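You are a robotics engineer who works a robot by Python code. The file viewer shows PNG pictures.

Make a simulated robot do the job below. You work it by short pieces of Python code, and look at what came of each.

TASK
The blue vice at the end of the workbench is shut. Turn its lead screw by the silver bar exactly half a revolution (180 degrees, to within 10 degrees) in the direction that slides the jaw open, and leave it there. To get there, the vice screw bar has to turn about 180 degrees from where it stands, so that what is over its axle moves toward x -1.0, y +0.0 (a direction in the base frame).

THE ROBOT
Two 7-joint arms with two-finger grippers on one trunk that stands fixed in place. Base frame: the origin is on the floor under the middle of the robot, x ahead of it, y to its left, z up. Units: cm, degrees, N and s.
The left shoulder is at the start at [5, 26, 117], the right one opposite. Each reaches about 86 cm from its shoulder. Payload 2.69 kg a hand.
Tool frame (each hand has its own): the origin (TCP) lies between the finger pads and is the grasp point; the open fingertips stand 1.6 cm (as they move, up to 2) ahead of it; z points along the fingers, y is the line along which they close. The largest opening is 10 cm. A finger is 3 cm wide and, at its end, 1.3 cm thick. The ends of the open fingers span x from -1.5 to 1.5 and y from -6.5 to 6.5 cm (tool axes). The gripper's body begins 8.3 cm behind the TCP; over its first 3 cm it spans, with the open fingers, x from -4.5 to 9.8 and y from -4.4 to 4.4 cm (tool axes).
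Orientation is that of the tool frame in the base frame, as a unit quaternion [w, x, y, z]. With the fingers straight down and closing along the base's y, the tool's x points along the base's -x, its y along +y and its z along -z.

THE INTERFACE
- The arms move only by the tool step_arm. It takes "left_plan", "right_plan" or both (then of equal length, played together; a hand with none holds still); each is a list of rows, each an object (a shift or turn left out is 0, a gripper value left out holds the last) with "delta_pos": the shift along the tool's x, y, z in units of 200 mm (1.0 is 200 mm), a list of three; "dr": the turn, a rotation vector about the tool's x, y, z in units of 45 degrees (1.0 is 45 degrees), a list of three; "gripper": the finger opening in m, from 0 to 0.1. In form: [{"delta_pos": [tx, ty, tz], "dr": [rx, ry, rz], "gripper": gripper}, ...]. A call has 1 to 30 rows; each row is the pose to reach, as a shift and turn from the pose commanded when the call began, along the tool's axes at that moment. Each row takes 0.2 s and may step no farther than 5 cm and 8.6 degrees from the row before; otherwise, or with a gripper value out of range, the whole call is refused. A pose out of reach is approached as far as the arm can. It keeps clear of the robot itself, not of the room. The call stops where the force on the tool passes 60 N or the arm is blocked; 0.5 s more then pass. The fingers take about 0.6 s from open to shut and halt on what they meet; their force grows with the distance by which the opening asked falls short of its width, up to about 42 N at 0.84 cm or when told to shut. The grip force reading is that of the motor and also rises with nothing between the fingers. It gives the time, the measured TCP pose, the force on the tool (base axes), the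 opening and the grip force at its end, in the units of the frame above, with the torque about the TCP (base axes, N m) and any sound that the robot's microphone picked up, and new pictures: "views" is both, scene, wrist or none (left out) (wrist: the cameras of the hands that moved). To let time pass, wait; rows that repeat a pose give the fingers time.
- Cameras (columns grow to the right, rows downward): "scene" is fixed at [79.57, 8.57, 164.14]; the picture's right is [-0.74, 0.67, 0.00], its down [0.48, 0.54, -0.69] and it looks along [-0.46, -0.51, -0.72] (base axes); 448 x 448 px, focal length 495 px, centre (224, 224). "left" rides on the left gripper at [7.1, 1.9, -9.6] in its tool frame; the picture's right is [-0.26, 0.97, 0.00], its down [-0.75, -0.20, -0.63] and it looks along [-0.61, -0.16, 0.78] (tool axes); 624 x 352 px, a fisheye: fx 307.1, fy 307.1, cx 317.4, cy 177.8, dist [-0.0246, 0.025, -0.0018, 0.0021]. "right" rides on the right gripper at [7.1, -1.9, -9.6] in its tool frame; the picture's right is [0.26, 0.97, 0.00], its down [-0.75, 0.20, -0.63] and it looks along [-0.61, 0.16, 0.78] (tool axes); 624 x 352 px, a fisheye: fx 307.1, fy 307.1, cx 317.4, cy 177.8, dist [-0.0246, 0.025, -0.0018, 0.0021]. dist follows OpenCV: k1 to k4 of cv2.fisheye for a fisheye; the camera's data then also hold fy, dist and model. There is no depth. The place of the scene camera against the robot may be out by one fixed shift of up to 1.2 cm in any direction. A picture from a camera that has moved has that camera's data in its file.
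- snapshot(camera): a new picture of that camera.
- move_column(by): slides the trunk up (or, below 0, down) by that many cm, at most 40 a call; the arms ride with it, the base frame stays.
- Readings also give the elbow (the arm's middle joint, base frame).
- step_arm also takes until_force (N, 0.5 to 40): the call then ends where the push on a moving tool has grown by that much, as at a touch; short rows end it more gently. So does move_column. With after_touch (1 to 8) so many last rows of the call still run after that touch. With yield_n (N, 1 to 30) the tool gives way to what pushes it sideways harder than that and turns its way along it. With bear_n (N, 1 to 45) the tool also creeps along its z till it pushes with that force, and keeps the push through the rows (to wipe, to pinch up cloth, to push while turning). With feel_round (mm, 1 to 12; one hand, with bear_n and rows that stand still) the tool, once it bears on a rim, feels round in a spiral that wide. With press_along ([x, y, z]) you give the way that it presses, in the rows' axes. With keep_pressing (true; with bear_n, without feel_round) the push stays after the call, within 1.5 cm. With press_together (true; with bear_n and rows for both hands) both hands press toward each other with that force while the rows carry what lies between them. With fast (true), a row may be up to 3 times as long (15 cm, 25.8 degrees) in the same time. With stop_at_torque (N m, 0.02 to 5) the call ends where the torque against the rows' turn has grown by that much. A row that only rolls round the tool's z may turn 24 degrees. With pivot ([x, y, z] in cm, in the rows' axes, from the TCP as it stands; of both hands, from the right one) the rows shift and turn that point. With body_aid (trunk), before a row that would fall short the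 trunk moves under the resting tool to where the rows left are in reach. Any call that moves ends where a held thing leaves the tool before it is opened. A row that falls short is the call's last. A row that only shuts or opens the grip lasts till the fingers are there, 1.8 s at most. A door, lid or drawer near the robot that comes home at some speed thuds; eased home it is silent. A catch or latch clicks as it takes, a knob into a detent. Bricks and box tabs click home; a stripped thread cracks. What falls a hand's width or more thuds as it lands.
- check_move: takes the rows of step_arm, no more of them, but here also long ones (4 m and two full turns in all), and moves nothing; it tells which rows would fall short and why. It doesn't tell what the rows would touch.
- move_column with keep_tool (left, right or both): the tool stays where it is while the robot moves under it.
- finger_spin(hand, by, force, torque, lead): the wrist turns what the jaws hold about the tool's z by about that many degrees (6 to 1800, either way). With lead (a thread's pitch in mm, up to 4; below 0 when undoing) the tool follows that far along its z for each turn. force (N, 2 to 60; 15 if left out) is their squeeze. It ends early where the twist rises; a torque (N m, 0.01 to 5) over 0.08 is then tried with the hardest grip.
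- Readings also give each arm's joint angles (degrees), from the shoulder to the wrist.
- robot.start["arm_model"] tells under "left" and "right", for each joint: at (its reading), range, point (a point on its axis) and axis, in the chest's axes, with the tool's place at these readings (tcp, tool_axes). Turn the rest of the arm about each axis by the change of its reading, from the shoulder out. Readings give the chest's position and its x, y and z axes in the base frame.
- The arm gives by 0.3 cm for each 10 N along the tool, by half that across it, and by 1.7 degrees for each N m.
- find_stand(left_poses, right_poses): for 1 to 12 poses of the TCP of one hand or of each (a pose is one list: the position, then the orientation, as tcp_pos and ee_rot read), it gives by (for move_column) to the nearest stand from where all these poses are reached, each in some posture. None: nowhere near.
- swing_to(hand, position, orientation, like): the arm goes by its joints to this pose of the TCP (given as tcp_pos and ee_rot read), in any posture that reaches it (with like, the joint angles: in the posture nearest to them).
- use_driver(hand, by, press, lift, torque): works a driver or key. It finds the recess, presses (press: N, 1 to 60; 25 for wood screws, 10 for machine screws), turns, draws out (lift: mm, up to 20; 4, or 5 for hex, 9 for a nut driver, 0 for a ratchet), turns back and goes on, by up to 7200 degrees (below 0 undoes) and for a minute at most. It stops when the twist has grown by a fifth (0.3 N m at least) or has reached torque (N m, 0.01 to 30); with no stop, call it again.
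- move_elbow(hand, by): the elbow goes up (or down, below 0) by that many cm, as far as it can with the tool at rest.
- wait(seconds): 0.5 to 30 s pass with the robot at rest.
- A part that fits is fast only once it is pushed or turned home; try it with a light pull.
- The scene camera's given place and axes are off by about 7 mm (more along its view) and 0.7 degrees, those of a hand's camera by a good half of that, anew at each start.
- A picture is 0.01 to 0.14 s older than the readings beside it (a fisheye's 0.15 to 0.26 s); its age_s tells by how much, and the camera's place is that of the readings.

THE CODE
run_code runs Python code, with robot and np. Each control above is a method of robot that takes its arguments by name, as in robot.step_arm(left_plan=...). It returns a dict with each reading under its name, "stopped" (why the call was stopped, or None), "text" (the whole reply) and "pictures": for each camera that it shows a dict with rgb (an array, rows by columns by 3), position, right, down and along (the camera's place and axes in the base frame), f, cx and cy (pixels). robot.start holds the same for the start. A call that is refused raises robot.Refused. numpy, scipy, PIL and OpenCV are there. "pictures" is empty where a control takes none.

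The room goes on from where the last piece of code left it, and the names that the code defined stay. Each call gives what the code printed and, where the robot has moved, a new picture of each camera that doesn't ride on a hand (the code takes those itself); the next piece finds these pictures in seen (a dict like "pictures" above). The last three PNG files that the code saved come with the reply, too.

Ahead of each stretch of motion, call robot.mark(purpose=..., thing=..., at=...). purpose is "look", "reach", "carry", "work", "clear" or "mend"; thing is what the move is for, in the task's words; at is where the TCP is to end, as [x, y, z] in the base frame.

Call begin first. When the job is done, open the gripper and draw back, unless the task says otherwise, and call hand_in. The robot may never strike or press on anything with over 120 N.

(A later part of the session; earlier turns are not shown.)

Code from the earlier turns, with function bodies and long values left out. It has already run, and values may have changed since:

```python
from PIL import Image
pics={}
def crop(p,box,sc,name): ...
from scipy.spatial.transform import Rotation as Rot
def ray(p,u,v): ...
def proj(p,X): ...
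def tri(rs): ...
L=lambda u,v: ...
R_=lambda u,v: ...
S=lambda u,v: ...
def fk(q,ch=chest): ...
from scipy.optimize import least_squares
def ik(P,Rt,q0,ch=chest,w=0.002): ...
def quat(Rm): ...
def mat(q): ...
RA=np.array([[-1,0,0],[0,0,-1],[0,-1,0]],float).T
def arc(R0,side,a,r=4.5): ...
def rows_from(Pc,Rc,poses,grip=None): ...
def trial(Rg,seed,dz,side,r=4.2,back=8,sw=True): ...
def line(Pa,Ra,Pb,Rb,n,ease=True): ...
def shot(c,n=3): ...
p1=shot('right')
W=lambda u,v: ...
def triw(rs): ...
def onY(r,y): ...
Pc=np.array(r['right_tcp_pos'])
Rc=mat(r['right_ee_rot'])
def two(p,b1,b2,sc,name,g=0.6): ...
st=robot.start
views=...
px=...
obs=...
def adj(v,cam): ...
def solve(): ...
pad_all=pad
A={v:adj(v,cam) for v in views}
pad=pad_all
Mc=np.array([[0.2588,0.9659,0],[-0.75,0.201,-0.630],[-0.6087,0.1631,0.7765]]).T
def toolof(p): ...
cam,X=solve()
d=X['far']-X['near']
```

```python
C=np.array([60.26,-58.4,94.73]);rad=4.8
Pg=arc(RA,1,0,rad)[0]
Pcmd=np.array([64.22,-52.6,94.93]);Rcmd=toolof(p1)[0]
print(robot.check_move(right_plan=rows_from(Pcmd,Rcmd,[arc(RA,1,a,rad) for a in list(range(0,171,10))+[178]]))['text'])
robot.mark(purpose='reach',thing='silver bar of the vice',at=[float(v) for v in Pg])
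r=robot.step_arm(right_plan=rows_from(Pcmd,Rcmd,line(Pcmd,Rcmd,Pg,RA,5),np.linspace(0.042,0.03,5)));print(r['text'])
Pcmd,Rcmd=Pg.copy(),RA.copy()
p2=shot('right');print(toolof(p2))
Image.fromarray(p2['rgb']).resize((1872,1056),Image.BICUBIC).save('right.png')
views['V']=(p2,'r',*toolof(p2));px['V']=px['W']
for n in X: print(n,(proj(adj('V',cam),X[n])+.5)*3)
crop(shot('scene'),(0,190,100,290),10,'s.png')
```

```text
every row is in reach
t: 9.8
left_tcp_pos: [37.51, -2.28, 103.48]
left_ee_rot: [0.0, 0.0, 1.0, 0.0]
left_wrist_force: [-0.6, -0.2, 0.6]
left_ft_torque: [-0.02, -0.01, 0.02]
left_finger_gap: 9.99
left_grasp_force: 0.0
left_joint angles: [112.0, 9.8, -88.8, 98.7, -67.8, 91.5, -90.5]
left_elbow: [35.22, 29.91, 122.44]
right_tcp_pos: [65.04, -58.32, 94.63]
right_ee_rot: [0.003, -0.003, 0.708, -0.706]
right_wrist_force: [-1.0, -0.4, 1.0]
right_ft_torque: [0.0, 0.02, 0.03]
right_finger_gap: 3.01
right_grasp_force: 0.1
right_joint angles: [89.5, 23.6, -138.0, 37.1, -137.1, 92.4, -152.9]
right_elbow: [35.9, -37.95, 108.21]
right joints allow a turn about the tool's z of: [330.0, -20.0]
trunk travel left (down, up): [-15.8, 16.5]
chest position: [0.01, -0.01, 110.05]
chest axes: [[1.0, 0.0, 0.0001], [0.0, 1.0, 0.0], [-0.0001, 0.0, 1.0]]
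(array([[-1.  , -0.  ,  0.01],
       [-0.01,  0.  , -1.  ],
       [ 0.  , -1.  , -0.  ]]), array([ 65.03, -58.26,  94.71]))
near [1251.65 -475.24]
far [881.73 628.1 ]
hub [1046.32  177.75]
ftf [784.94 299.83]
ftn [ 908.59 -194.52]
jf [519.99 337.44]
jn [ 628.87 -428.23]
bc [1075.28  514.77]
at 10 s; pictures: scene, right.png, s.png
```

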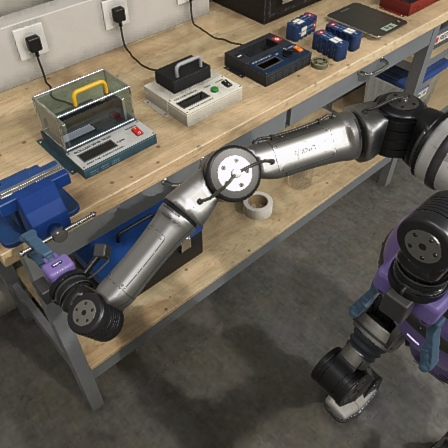

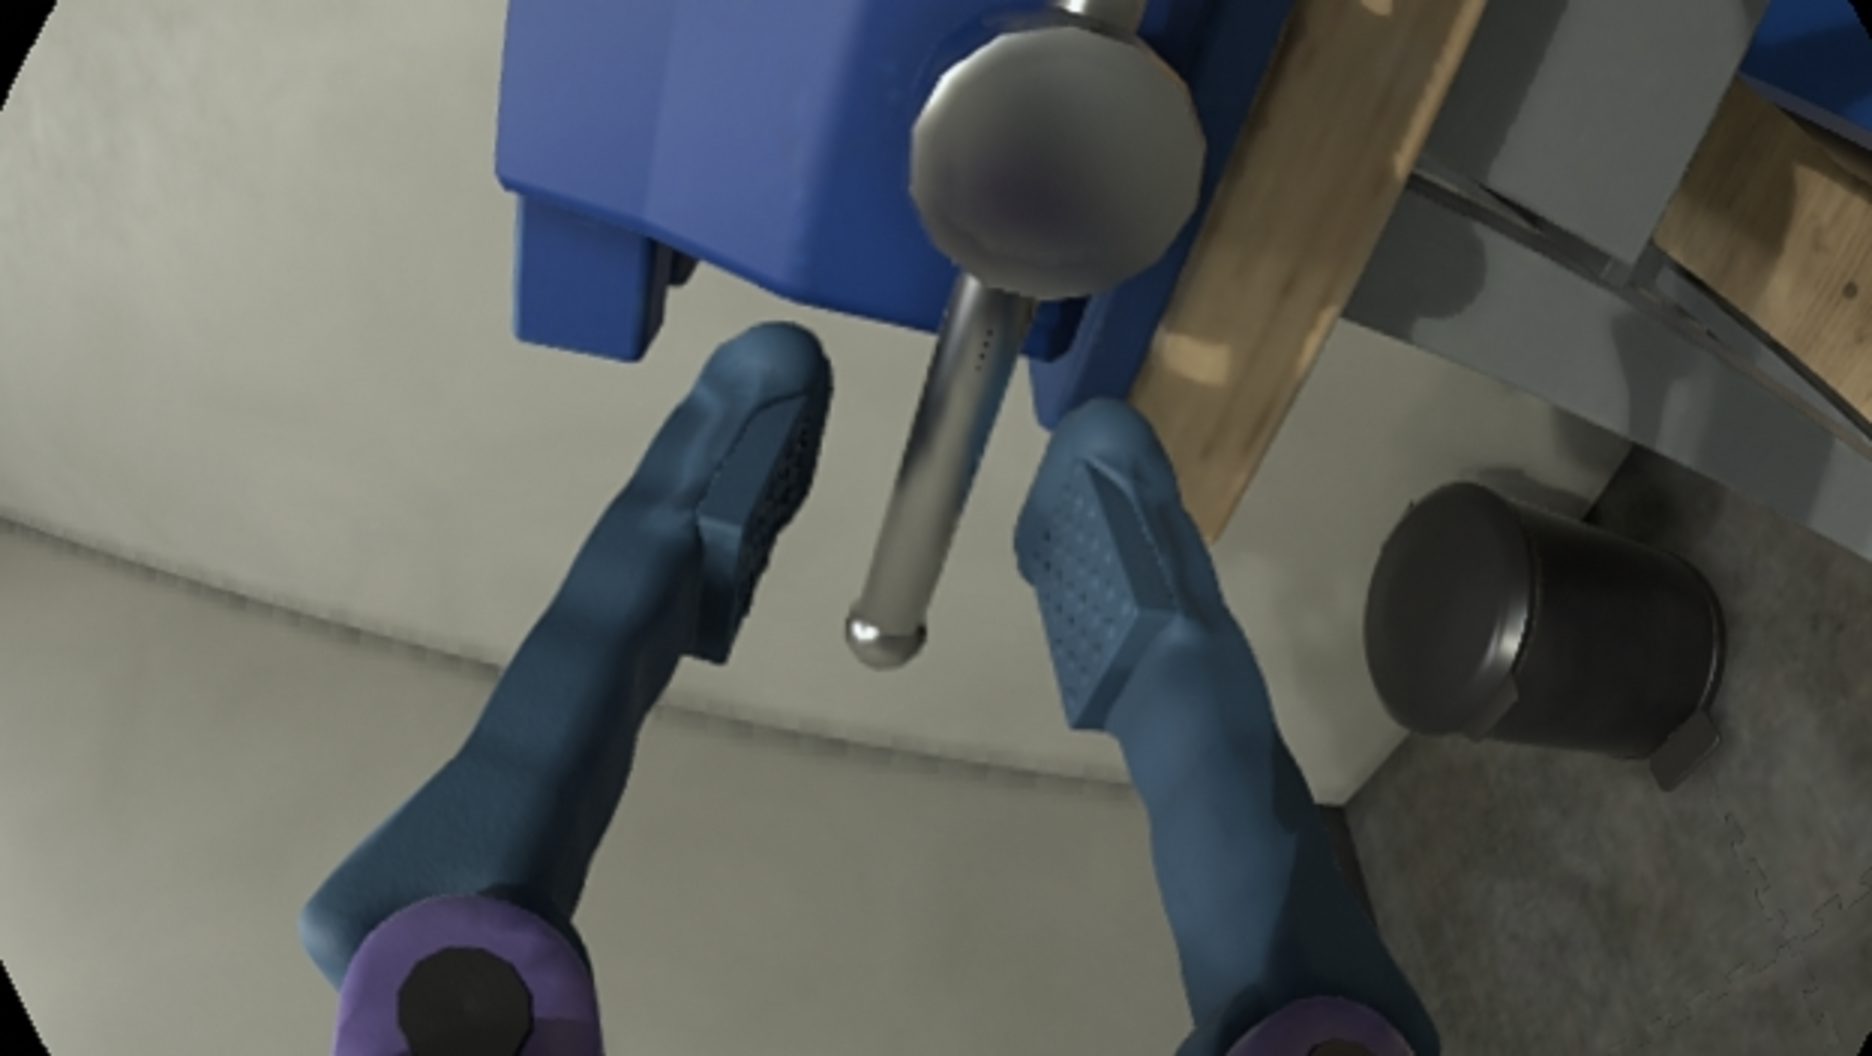

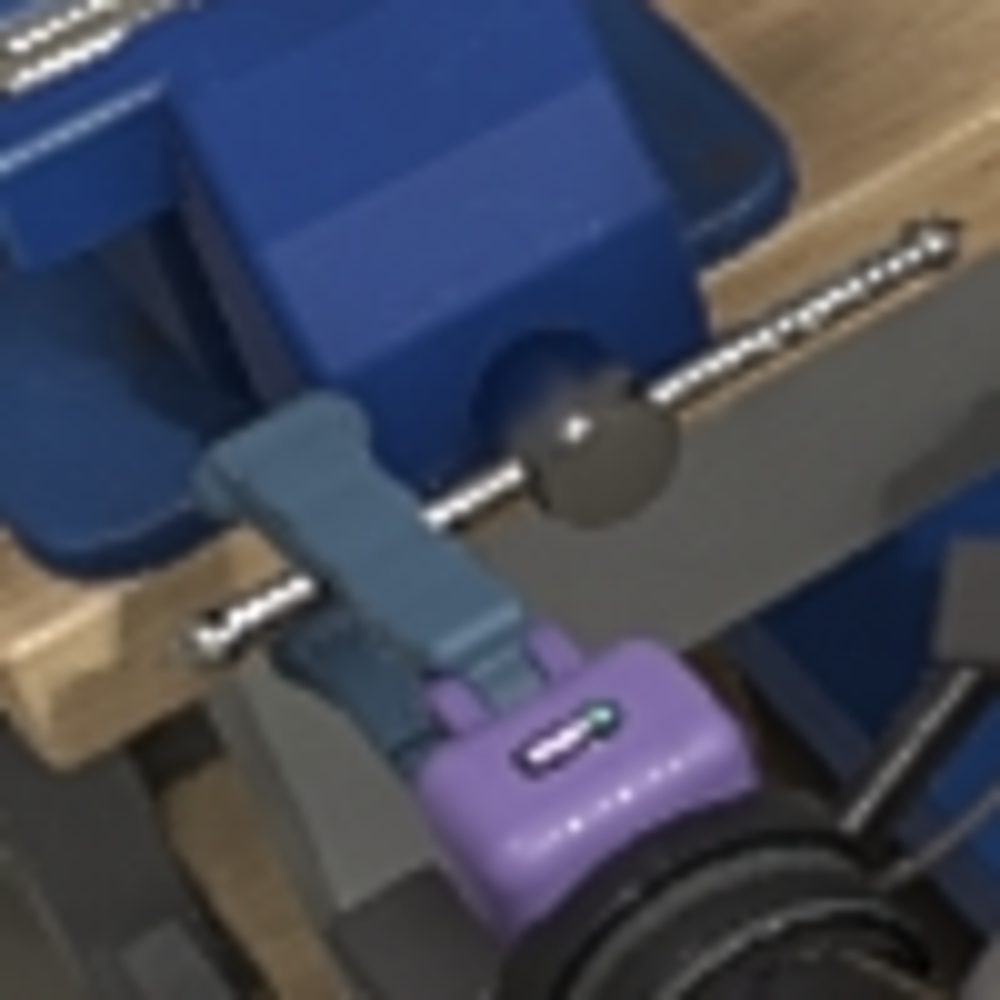

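```python
obs['hub']['V']=(1057,163);obs['far']['V']=(886,628);obs['ftf']['V']=(787,297);obs['jf']['V']=(516,340)
pad['V']=[(1,-1,743/3,525/3),(-1,-1,725/3,663/3),(1,1,1137/3,610/3),(-1,1,1070/3,727/3)]
cam,X=solve()
Rt,Pt=toolof(p2)
for n in ['hub','far','near','ftf']: print(n,Rt.T@(X[n]-Pt))
```

```text
chi2 33.64277030519479 49
{'s': array([-0.  ,  0.47, -0.14,  0.37,  0.06, -0.05]), 'l': array([-0.18,  0.06,  0.26, -0.32, -0.05, -0.13]), 'r': array([-0.01,  0.28, -0.06,  0.01, -0.1 , -0.52])} [ 1.04  4.3  -2.61  2.58 -2.51  2.13 -2.55]
near [ 52.64 -58.65  94.75] [0.22 0.17 0.13]
far [ 67.82 -58.55  94.69] [0.23 0.16 0.06]
hub [ 60.17 -57.64  94.68] [0.2  0.23 0.07]
ftf [ 63.73 -60.47  97.18] [0.21 0.19 0.06]
ftn [ 56.69 -60.65  97.2 ] [0.22 0.18 0.12]
jf [ 67.25 -63.57 102.55] [0.23 0.17 0.09]
jn [ 53.26 -63.66 102.6 ] [0.22 0.19 0.12]
bc [ 70.09 -65.7   89.93] [0.24 0.25 0.14]
hub [ 4.85  0.04 -0.66]
far [-2.79  0.02  0.31]
near [12.39 -0.03  0.28]
ftf [ 1.32 -2.47  2.19]
at 10 s; pictures: none, as the robot has not moved
```

```python
r=robot.step_arm(right_plan=[{'gripper':0.0}]);print(r['text'])
p3=shot('right');print(toolof(p3))
Image.fromarray(p3['rgb']).resize((1872,1056),Image.BICUBIC).save('right.png')
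```

```text
t: 10.5
left_tcp_pos: [37.59, -2.38, 103.38]
left_ee_rot: [0.0, 0.0, 1.0, 0.0]
left_wrist_force: [0.6, 0.2, 0.2]
left_mean force: [0.18, 0.0, -0.15]
left_ft_torque: [-0.01, 0.01, 0.01]
left_finger_gap: 9.99
left_grasp_force: 0.0
left_joint angles: [112.0, 9.8, -88.8, 98.7, -67.8, 91.5, -90.5]
left_elbow: [35.22, 29.91, 122.44]
right_tcp_pos: [65.06, -58.61, 94.62]
right_ee_rot: [0.003, -0.002, 0.708, -0.706]
right_wrist_force: [0.5, -5.1, -0.5]
right_mean force: [0.01, -2.51, -0.14]
right_ft_torque: [-0.01, -0.06, -0.03]
right_finger_gap: 0.26
right_grasp_force: 38.9
right_joint angles: [89.3, 23.7, -138.1, 36.8, -137.1, 92.2, -152.8]
right_elbow: [35.83, -38.05, 107.88]
right joints allow a turn about the tool's z of: [330.0, -20.0]
trunk travel left (down, up): [-15.8, 16.5]
chest position: [0.04, -0.05, 110.04]
chest axes: [[1.0, 0.0, -0.0002], [0.0, 1.0, 0.0005], [0.0002, -0.0005, 1.0]]
(array([[-1.  ,  0.  ,  0.01],
       [-0.01,  0.  , -1.  ],
       [-0.  , -1.  , -0.  ]]), array([ 65.08, -58.48,  94.62]))
at 11 s; pictures: scene, right.png
```

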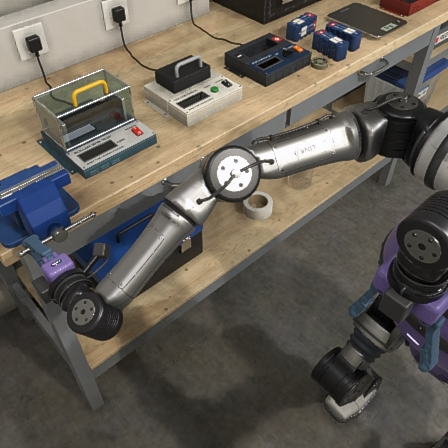

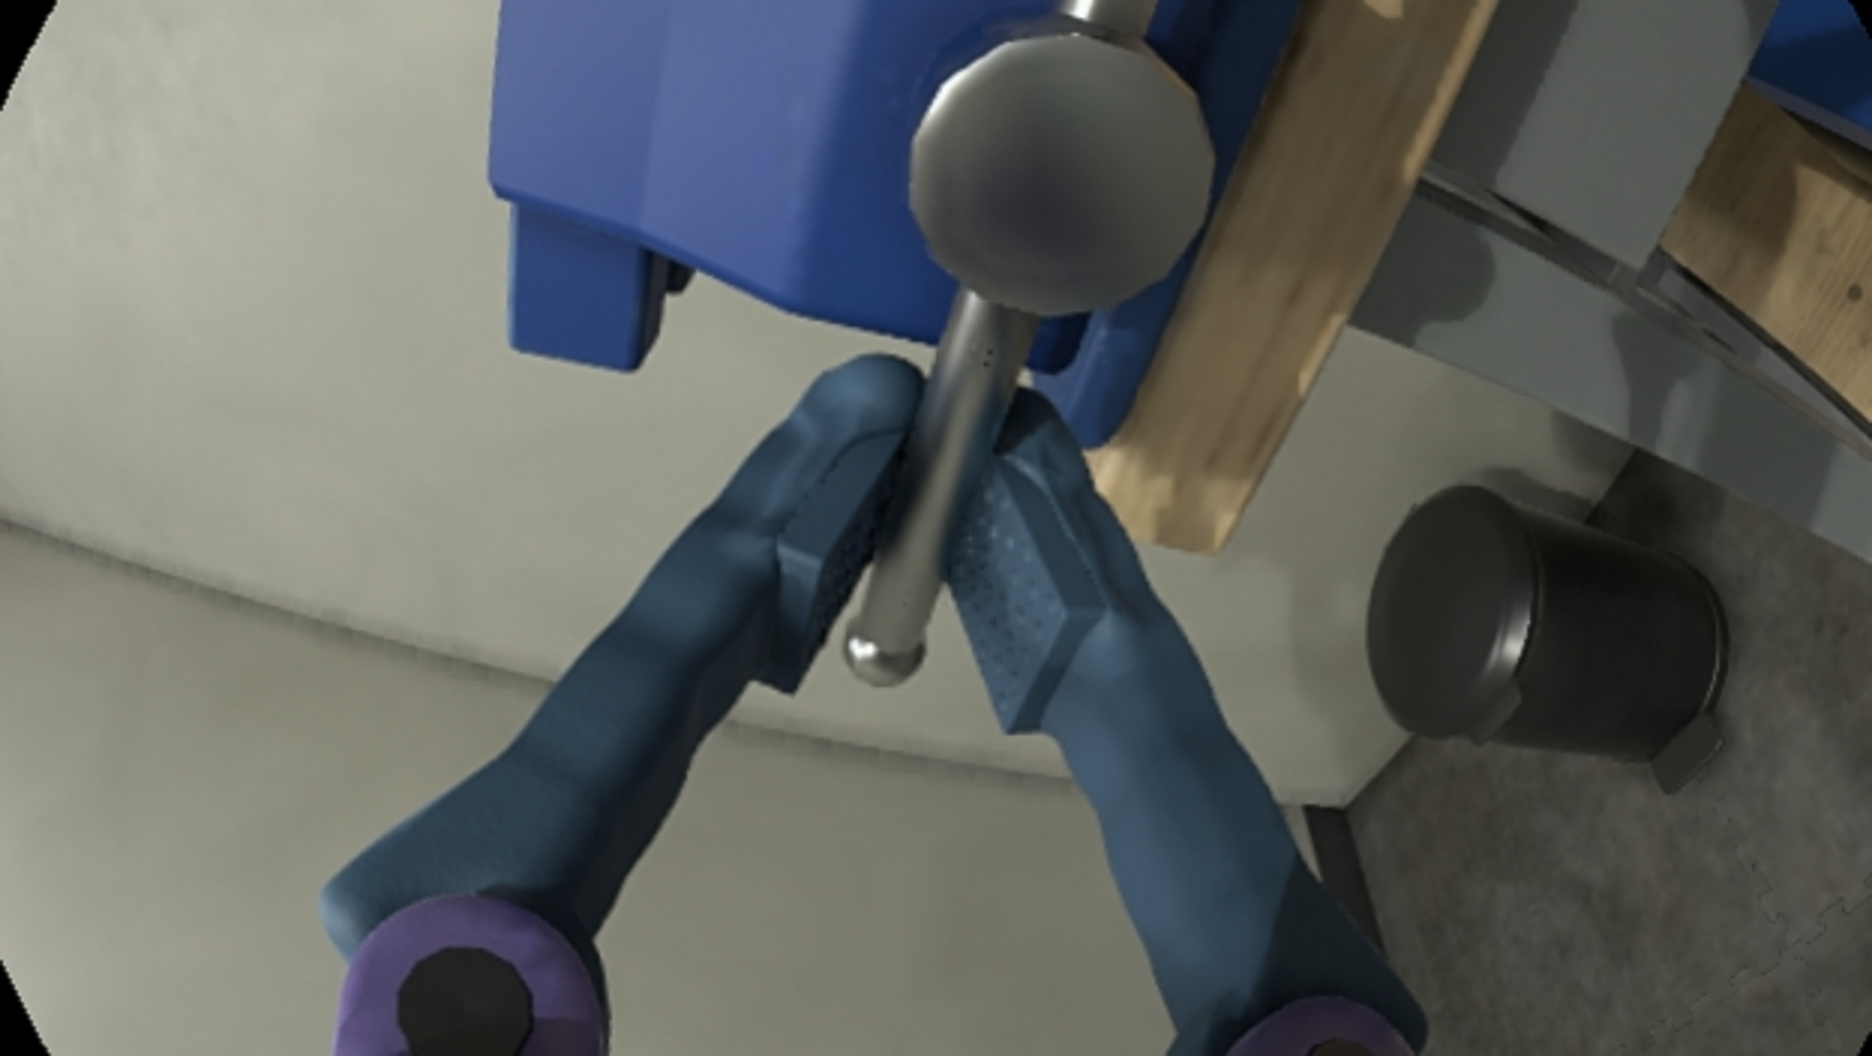

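```python
robot.mark(purpose='work',thing='silver bar of the vice',at=[55.4,-58.3,94.7])
angs=[4,12,20,28,36,44,52,60]
r=robot.step_arm(right_plan=[{'dr':[0,0,a/45]} for a in angs],pivot=[4.85,0,0],stop_at_torque=1.5);print(r['text'])
p4=shot('right');Rt,Pt=toolof(p4);print(Pt,np.degrees(Rot.from_matrix(RA.T@Rt).as_rotvec()),Pt+Rt@[4.85,0,0])
Image.fromarray(p4['rgb']).resize((1872,1056),Image.BICUBIC).save('right.png')
crop(shot('scene'),(0,160,100,260),10,'s.png')
```

```text
t: 12.5
left_tcp_pos: [37.57, -2.36, 103.39]
left_ee_rot: [0.0, 0.0, 1.0, 0.0]
left_wrist_force: [-0.2, 0.8, -0.7]
left_ft_torque: [-0.02, 0.01, 0.01]
left_finger_gap: 9.99
left_grasp_force: 0.1
left_joint angles: [112.0, 9.8, -88.8, 98.7, -67.8, 91.5, -90.5]
left_elbow: [35.58, 29.74, 121.94]
right_tcp_pos: [62.57, -58.49, 98.97]
right_ee_rot: [0.353, 0.35, 0.614, -0.613]
right_wrist_force: [-1.2, -3.1, -0.9]
right_ft_torque: [-0.06, 0.17, 0.11]
right_finger_gap: 0.23
right_grasp_force: 39.0
right_joint angles: [97.0, 32.6, -132.1, 54.2, -145.1, 100.7, -93.7]
right_elbow: [33.54, -42.46, 112.24]
right joints allow a turn about the tool's z of: [270.0, -80.0]
trunk travel left (down, up): [-15.8, 16.5]
chest position: [0.02, -0.04, 110.05]
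chest axes: [[1.0, 0.0001, 0.0001], [-0.0001, 1.0, 0.0004], [-0.0001, -0.0004, 1.0]]
[ 62.5  -58.48  98.93] [-0.23 -0.4  59.6 ] [ 60.04 -58.5   94.75]
at 13 s; pictures: scene, right.png, s.png
```

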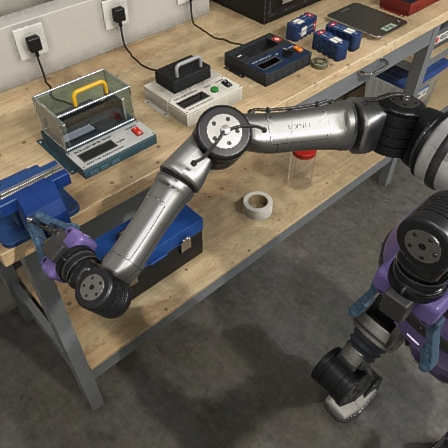

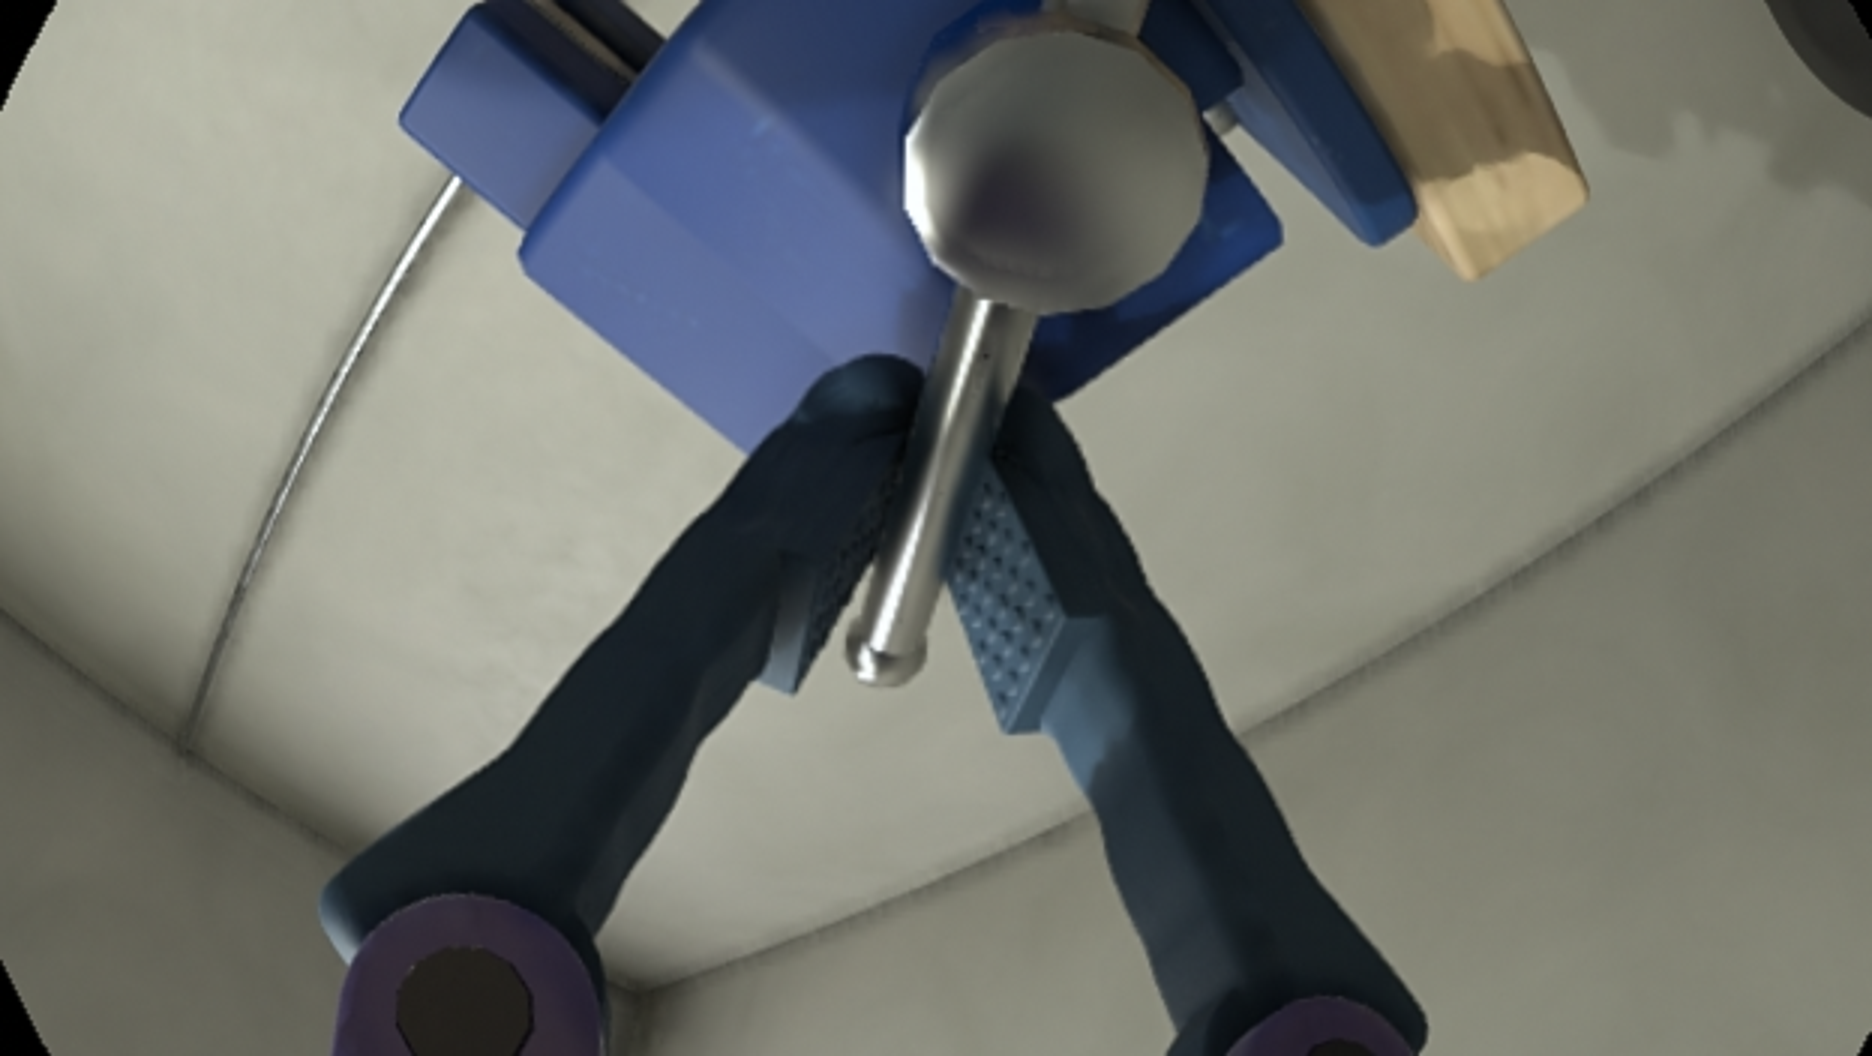

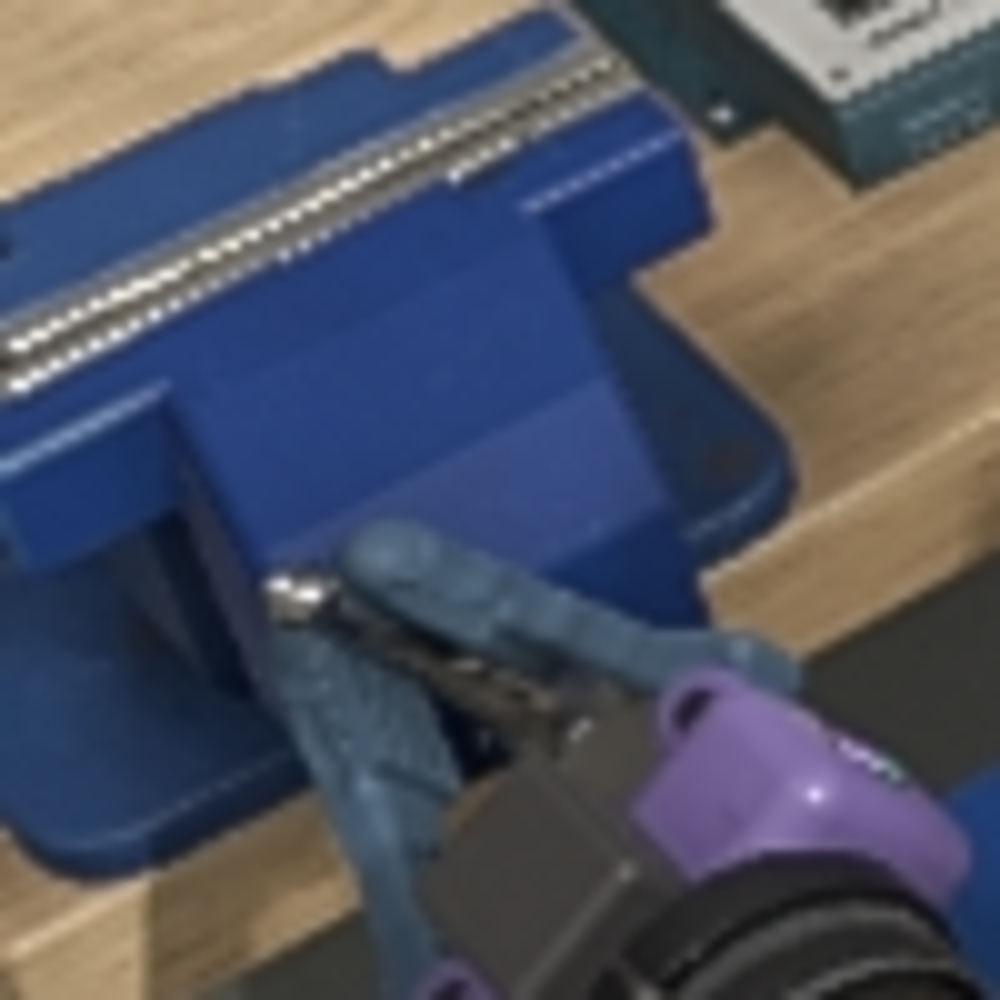

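```python
angs=[4]+list(np.linspace(12,116.8,14))+[120.8]
r=robot.step_arm(right_plan=[{'dr':[0,0,float(a)/45],'delta_pos':[0,0,-0.15*float(a)/120.8/20]} for a in angs],pivot=[4.85,0,0],stop_at_torque=1.5);print(r['text'])
p5=shot('right');Rt,Pt=toolof(p5);print(Pt,np.degrees(np.arctan2(-Rt[2,0],-Rt[0,0]))%360,Pt+Rt@[4.85,0,0])
Image.fromarray(p5['rgb']).resize((1872,1056),Image.BICUBIC).save('right.png')
crop(shot('scene'),(0,160,100,260),10,'s.png')
```

```text
t: 16.1
left_tcp_pos: [37.59, -2.27, 103.42]
left_ee_rot: [0.001, 0.0, 1.0, 0.0]
left_wrist_force: [-0.8, 1.1, 0.2]
left_ft_torque: [0.03, -0.03, 0.0]
left_finger_gap: 9.99
left_grasp_force: 0.0
left_joint angles: [112.1, 9.8, -88.7, 98.6, -67.7, 91.6, -90.5]
left_elbow: [35.42, 29.79, 122.25]
right_tcp_pos: [55.1, -58.45, 94.54]
right_ee_rot: [0.708, 0.706, -0.002, 0.002]
right_wrist_force: [-8.0, -1.2, -1.7]
right_ft_torque: [0.05, 0.19, 0.11]
right_finger_gap: 0.23
right_grasp_force: 38.6
right_joint angles: [94.7, 45.2, -126.5, 76.1, -153.2, 112.3, 34.2]
right_elbow: [29.49, -48.04, 110.69]
right joints allow a turn about the tool's z of: [140.0, -210.0]
trunk travel left (down, up): [-15.8, 16.5]
chest position: [-0.09, -0.02, 109.87]
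chest axes: [[1.0, -0.0001, 0.0007], [0.0001, 1.0, 0.0003], [-0.0007, -0.0003, 1.0]]
[ 55.07 -58.17  94.72] 180.4263233997391 [ 59.92 -58.16  94.75]
at 16 s; pictures: scene, right.png, s.png
```

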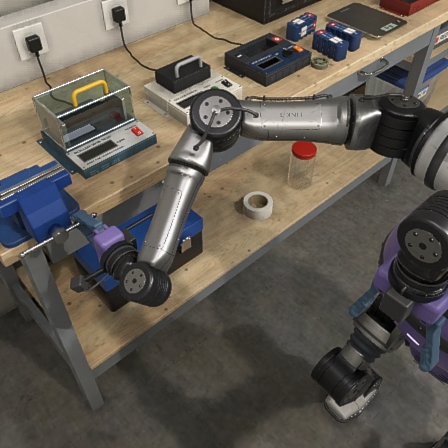

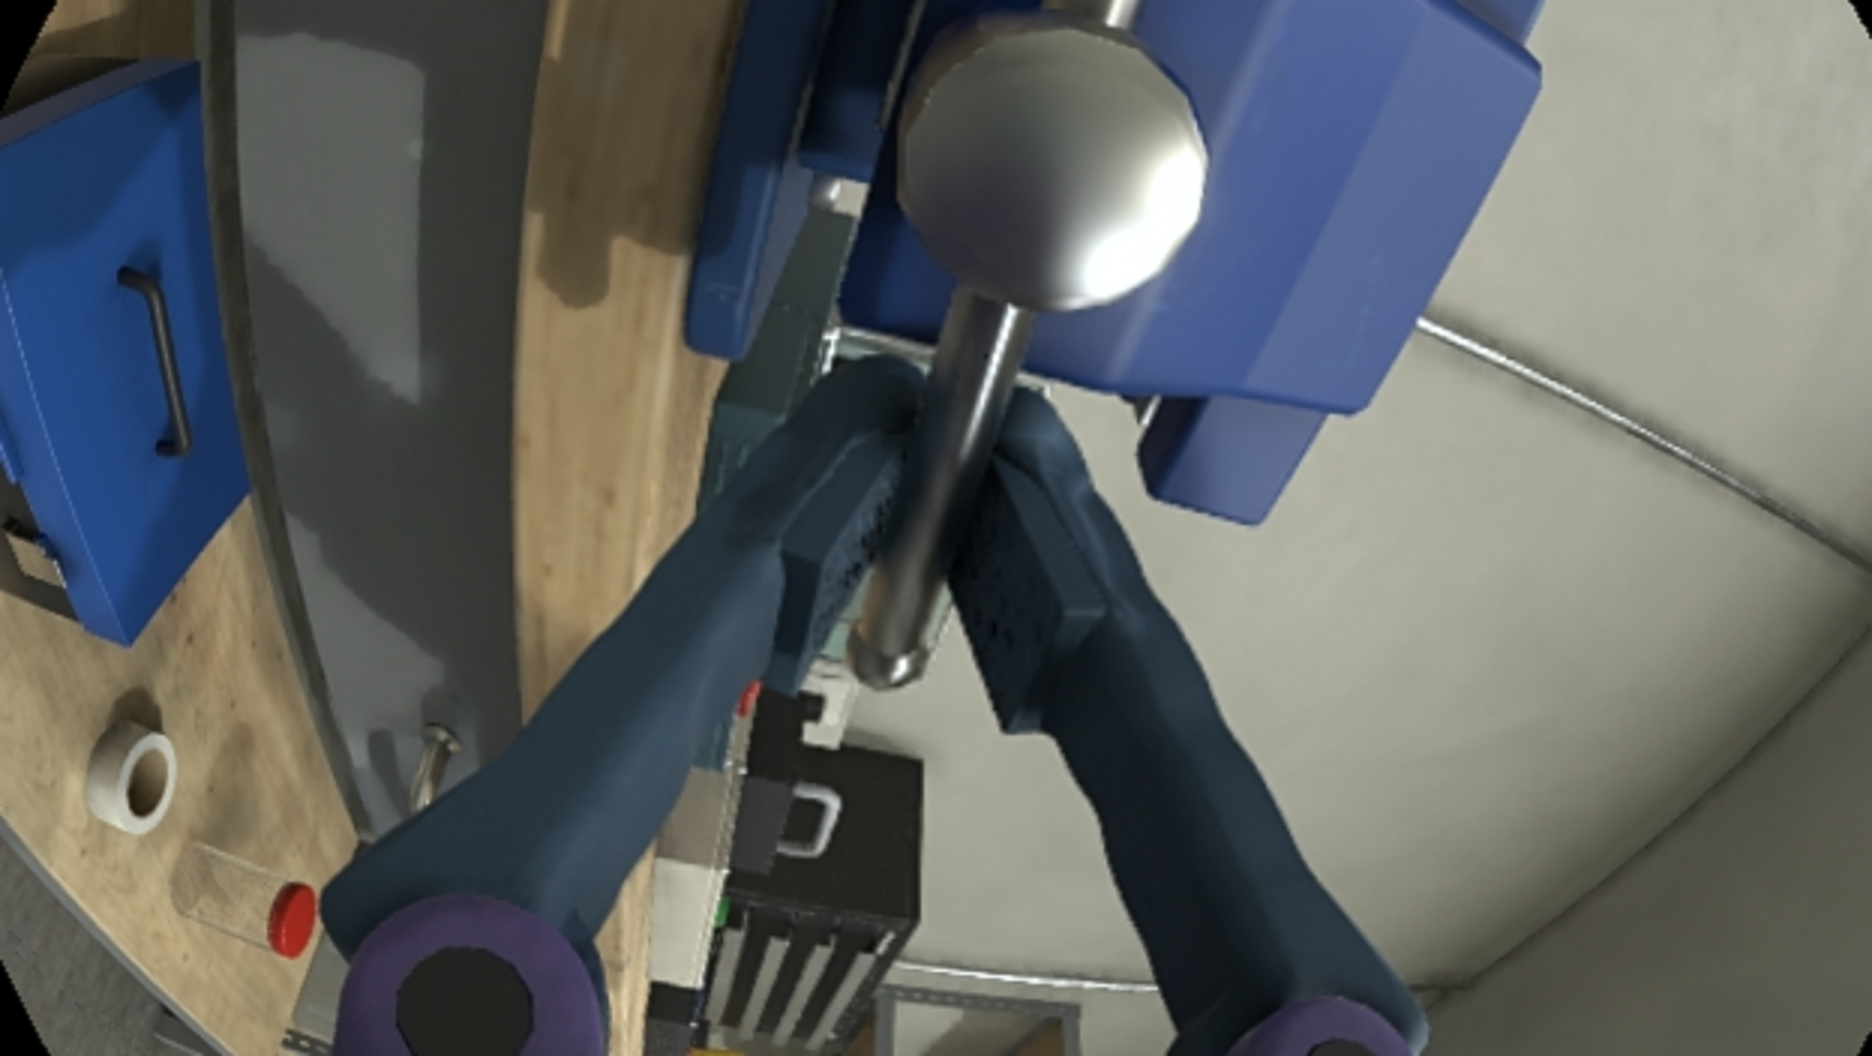

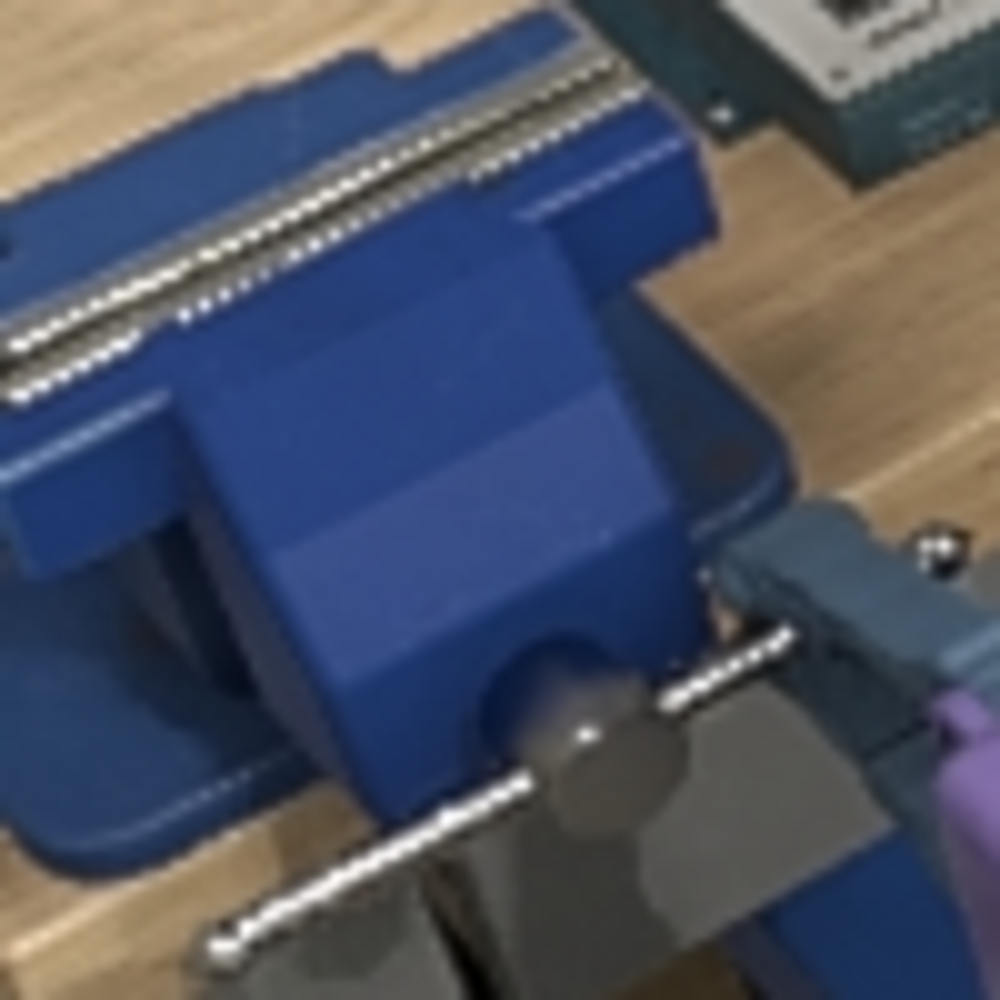

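```python
Pe=Pt+np.array([2.5,14,0]);Re=Rot.from_rotvec([0,0,np.radians(22)]).as_matrix()@Rt
poses=line(Pt,Rt,Pe,Re,7)
rows=[{'gripper':0.04}]+rows_from(Pt,Rt,poses,np.linspace(0.048,0.1,7))
t=robot.check_move(right_plan=rows)['text'];print(t)
assert 'every row' in t
robot.mark(purpose='clear',thing='silver bar of the vice',at=[float(v) for v in Pe])
r=robot.step_arm(right_plan=rows);print(r['text'])
p6=shot('right');Image.fromarray(p6['rgb']).resize((1872,1056),Image.BICUBIC).save('right.png')
s6=shot('scene');crop(s6,(0,160,100,260),10,'s.png')
Image.fromarray(np.hstack([pics['scene']['rgb'],s6['rgb']])).resize((1792,896),Image.BICUBIC).save('cmp.png')
```

```text
every row is in reach
t: 19.0
left_tcp_pos: [37.62, -2.26, 103.41]
left_ee_rot: [0.0, 0.0, 1.0, 0.0]
left_wrist_force: [0.9, -0.8, 0.0]
left_ft_torque: [0.0, -0.02, 0.02]
left_finger_gap: 9.99
left_grasp_force: 0.0
left_joint angles: [112.1, 9.8, -88.7, 98.6, -67.7, 91.6, -90.5]
left_elbow: [35.42, 29.79, 122.25]
right_tcp_pos: [57.81, -44.1, 94.68]
right_ee_rot: [0.692, 0.695, 0.134, 0.141]
right_wrist_force: [0.4, 0.1, -0.5]
right_ft_torque: [-0.01, -0.02, 0.03]
right_finger_gap: 10.0
right_grasp_force: 0.0
right_joint angles: [100.0, 36.3, -132.0, 93.3, -154.3, 112.9, 40.4]
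right_elbow: [32.32, -44.49, 113.44]
right joints allow a turn about the tool's z of: [130.0, -220.0]
trunk travel left (down, up): [-15.7, 16.6]
chest position: [-0.05, -0.0, 109.85]
chest axes: [[1.0, 0.0, 0.0003], [0.0, 1.0, 0.0001], [-0.0003, -0.0001, 1.0]]
at 19 s; pictures: scene, right.png, s.png, cmp.png
```

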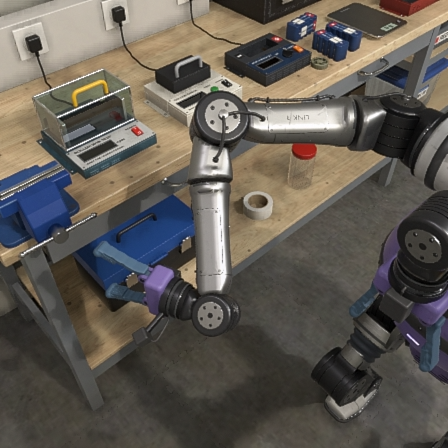

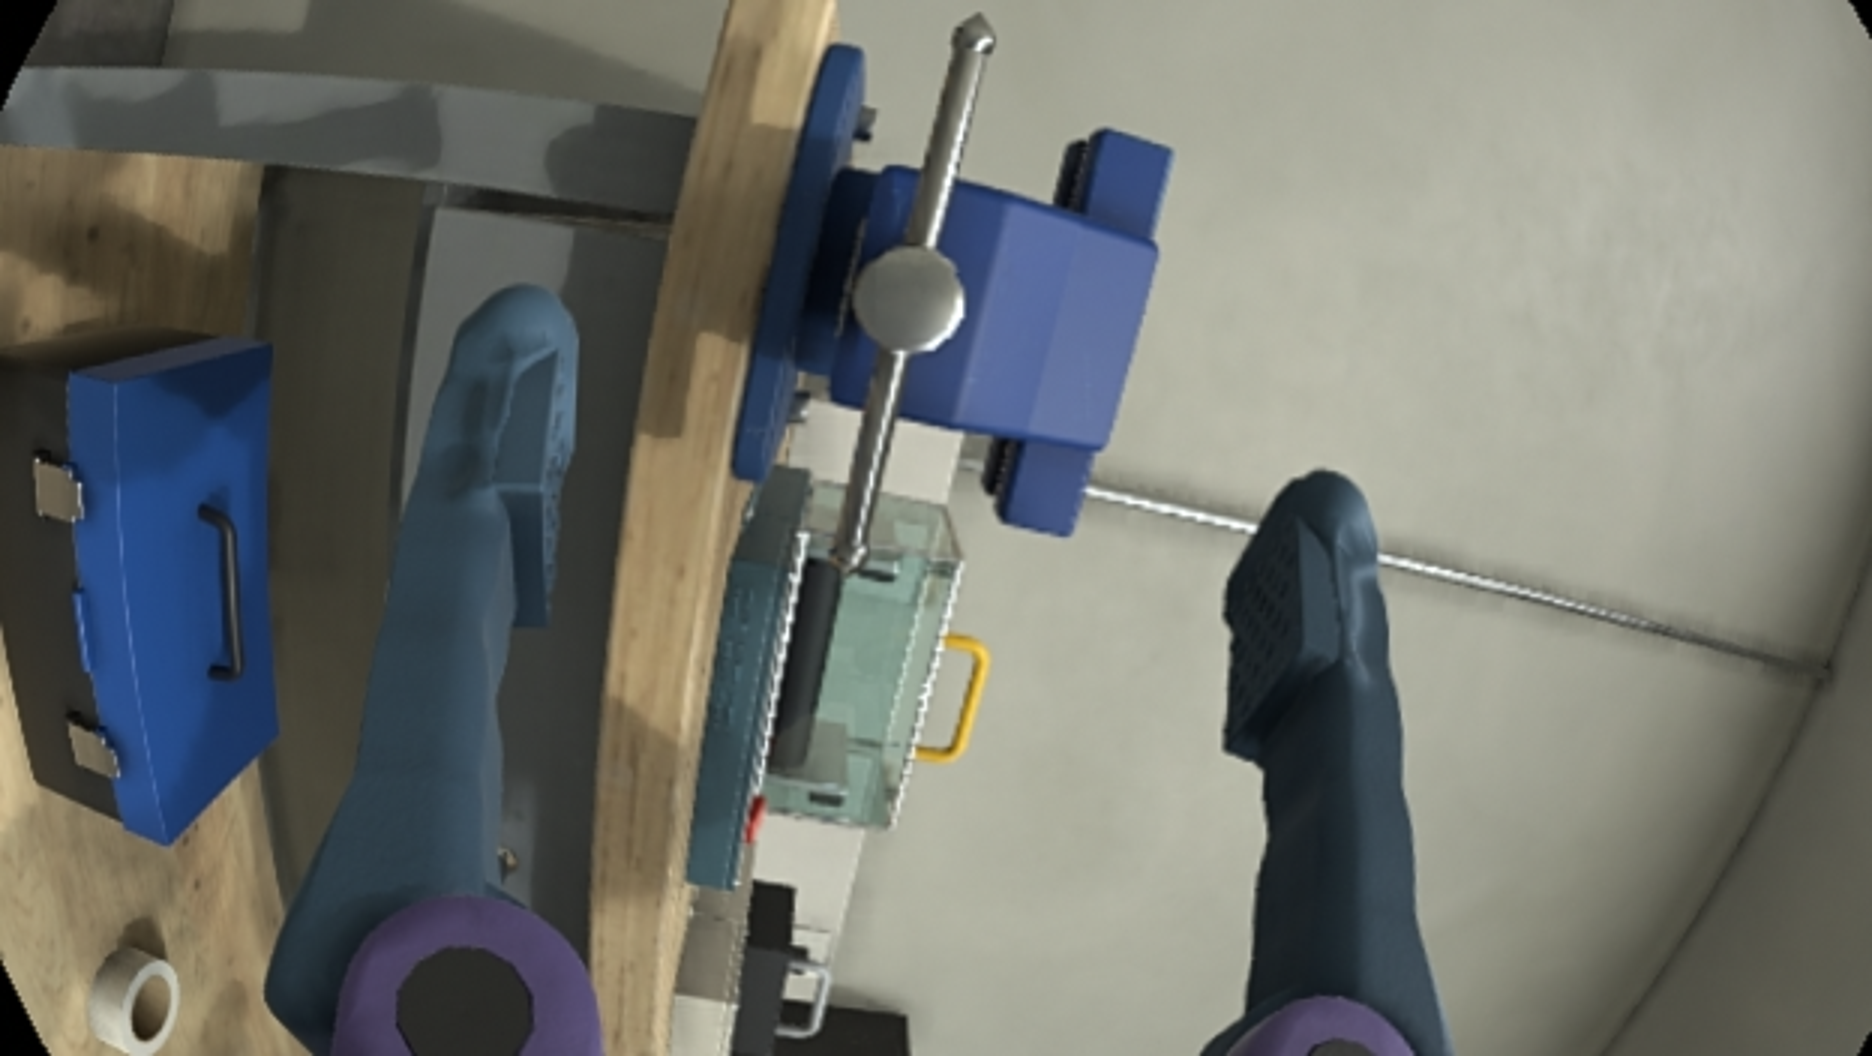

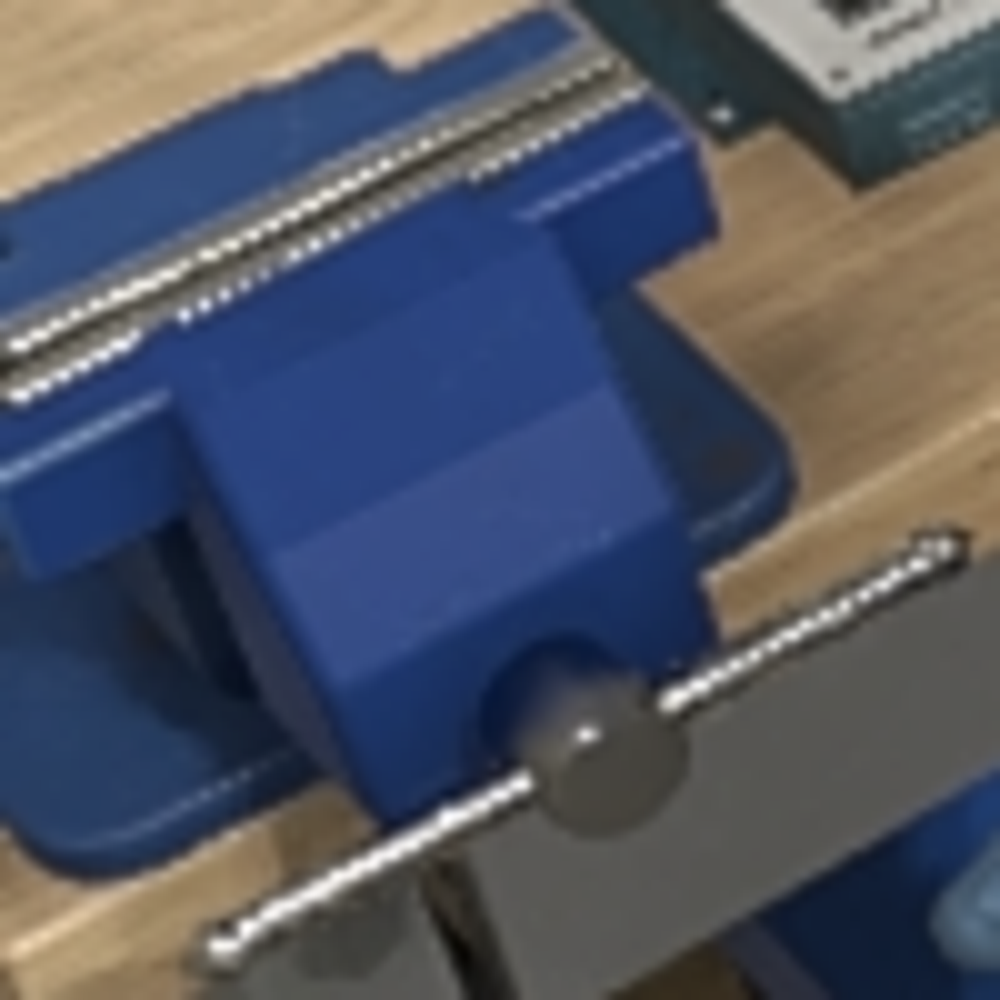

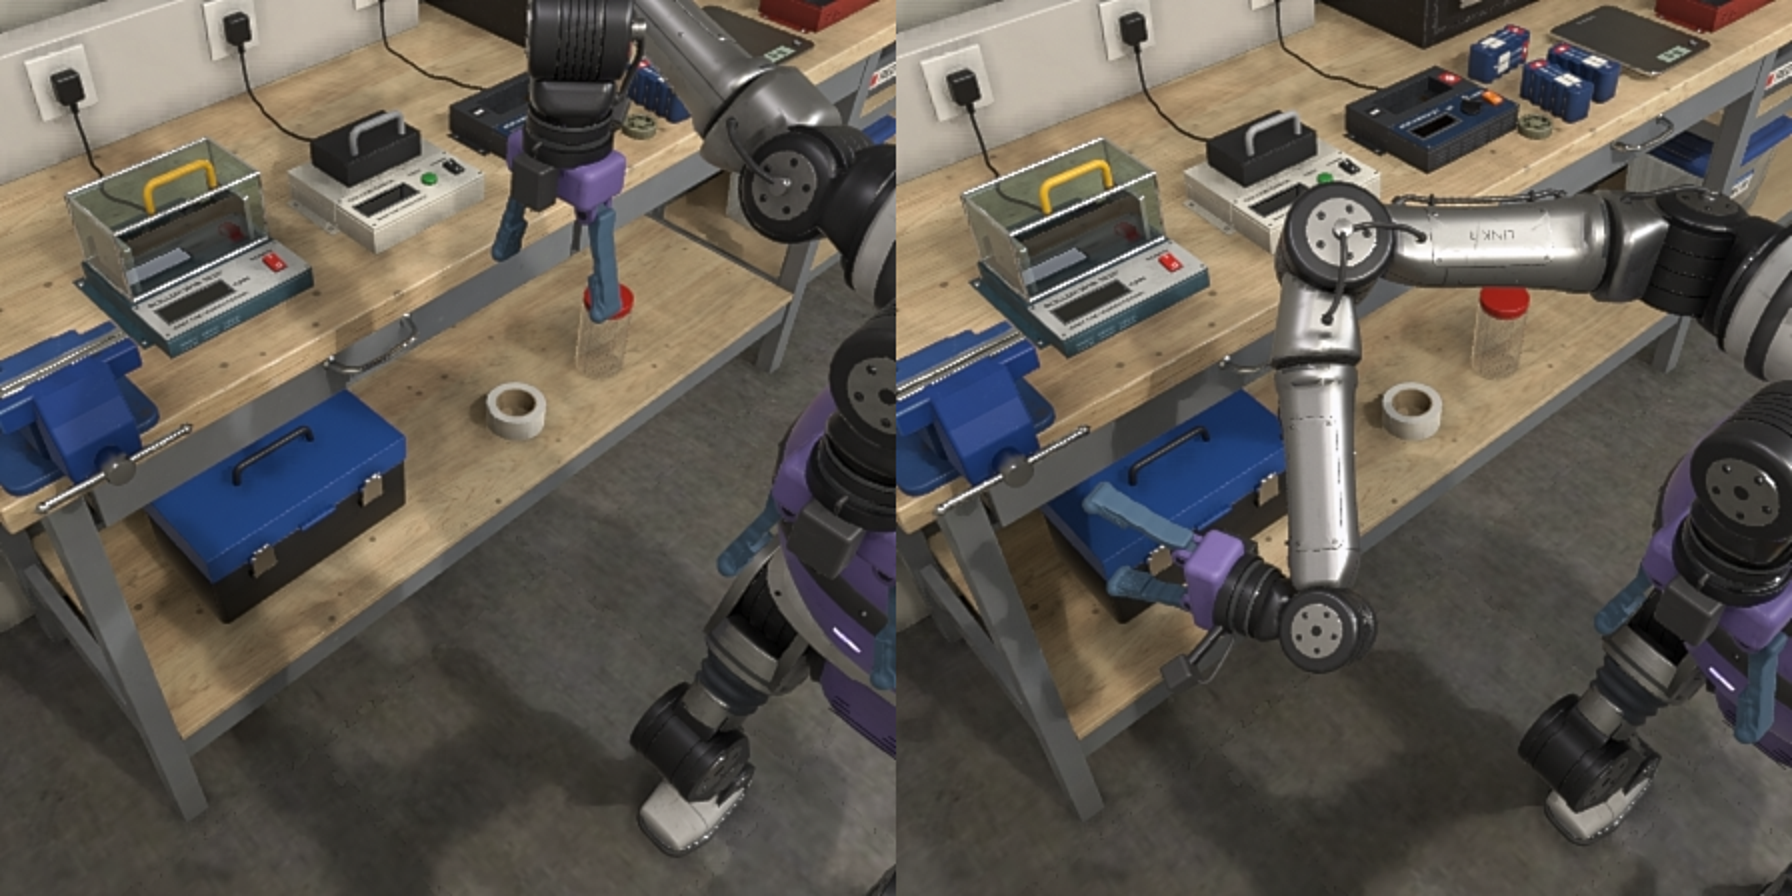

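```python
views['E']=(p6,'r',*toolof(p6));a=adj('E',cam);sc=adj('S',cam)
def tilt(p,f,uvf,uvn,y):
    d=onY(ray(p,*f(*uvf)),y)-onY(ray(p,*f(*uvn)),y);return round(float(np.degrees(np.arctan2(d[2],d[0]))),1)
print('start (scene)',tilt(sc,px['S'],(213,938),(930,543),-58.6))
print('end (scene)',180+tilt(sc,px['S'],(221,948),(941,550),-58.4),'end (hand)',180+tilt(a,px['W'],(973,39),(849,554),-58.4))
```

```text
start (scene) -0.1
end (scene) 179.9 end (hand) 179.8
at 19 s; pictures: none, as the robot has not moved
```

Request:
hand_in()

```text
Handed in.
```

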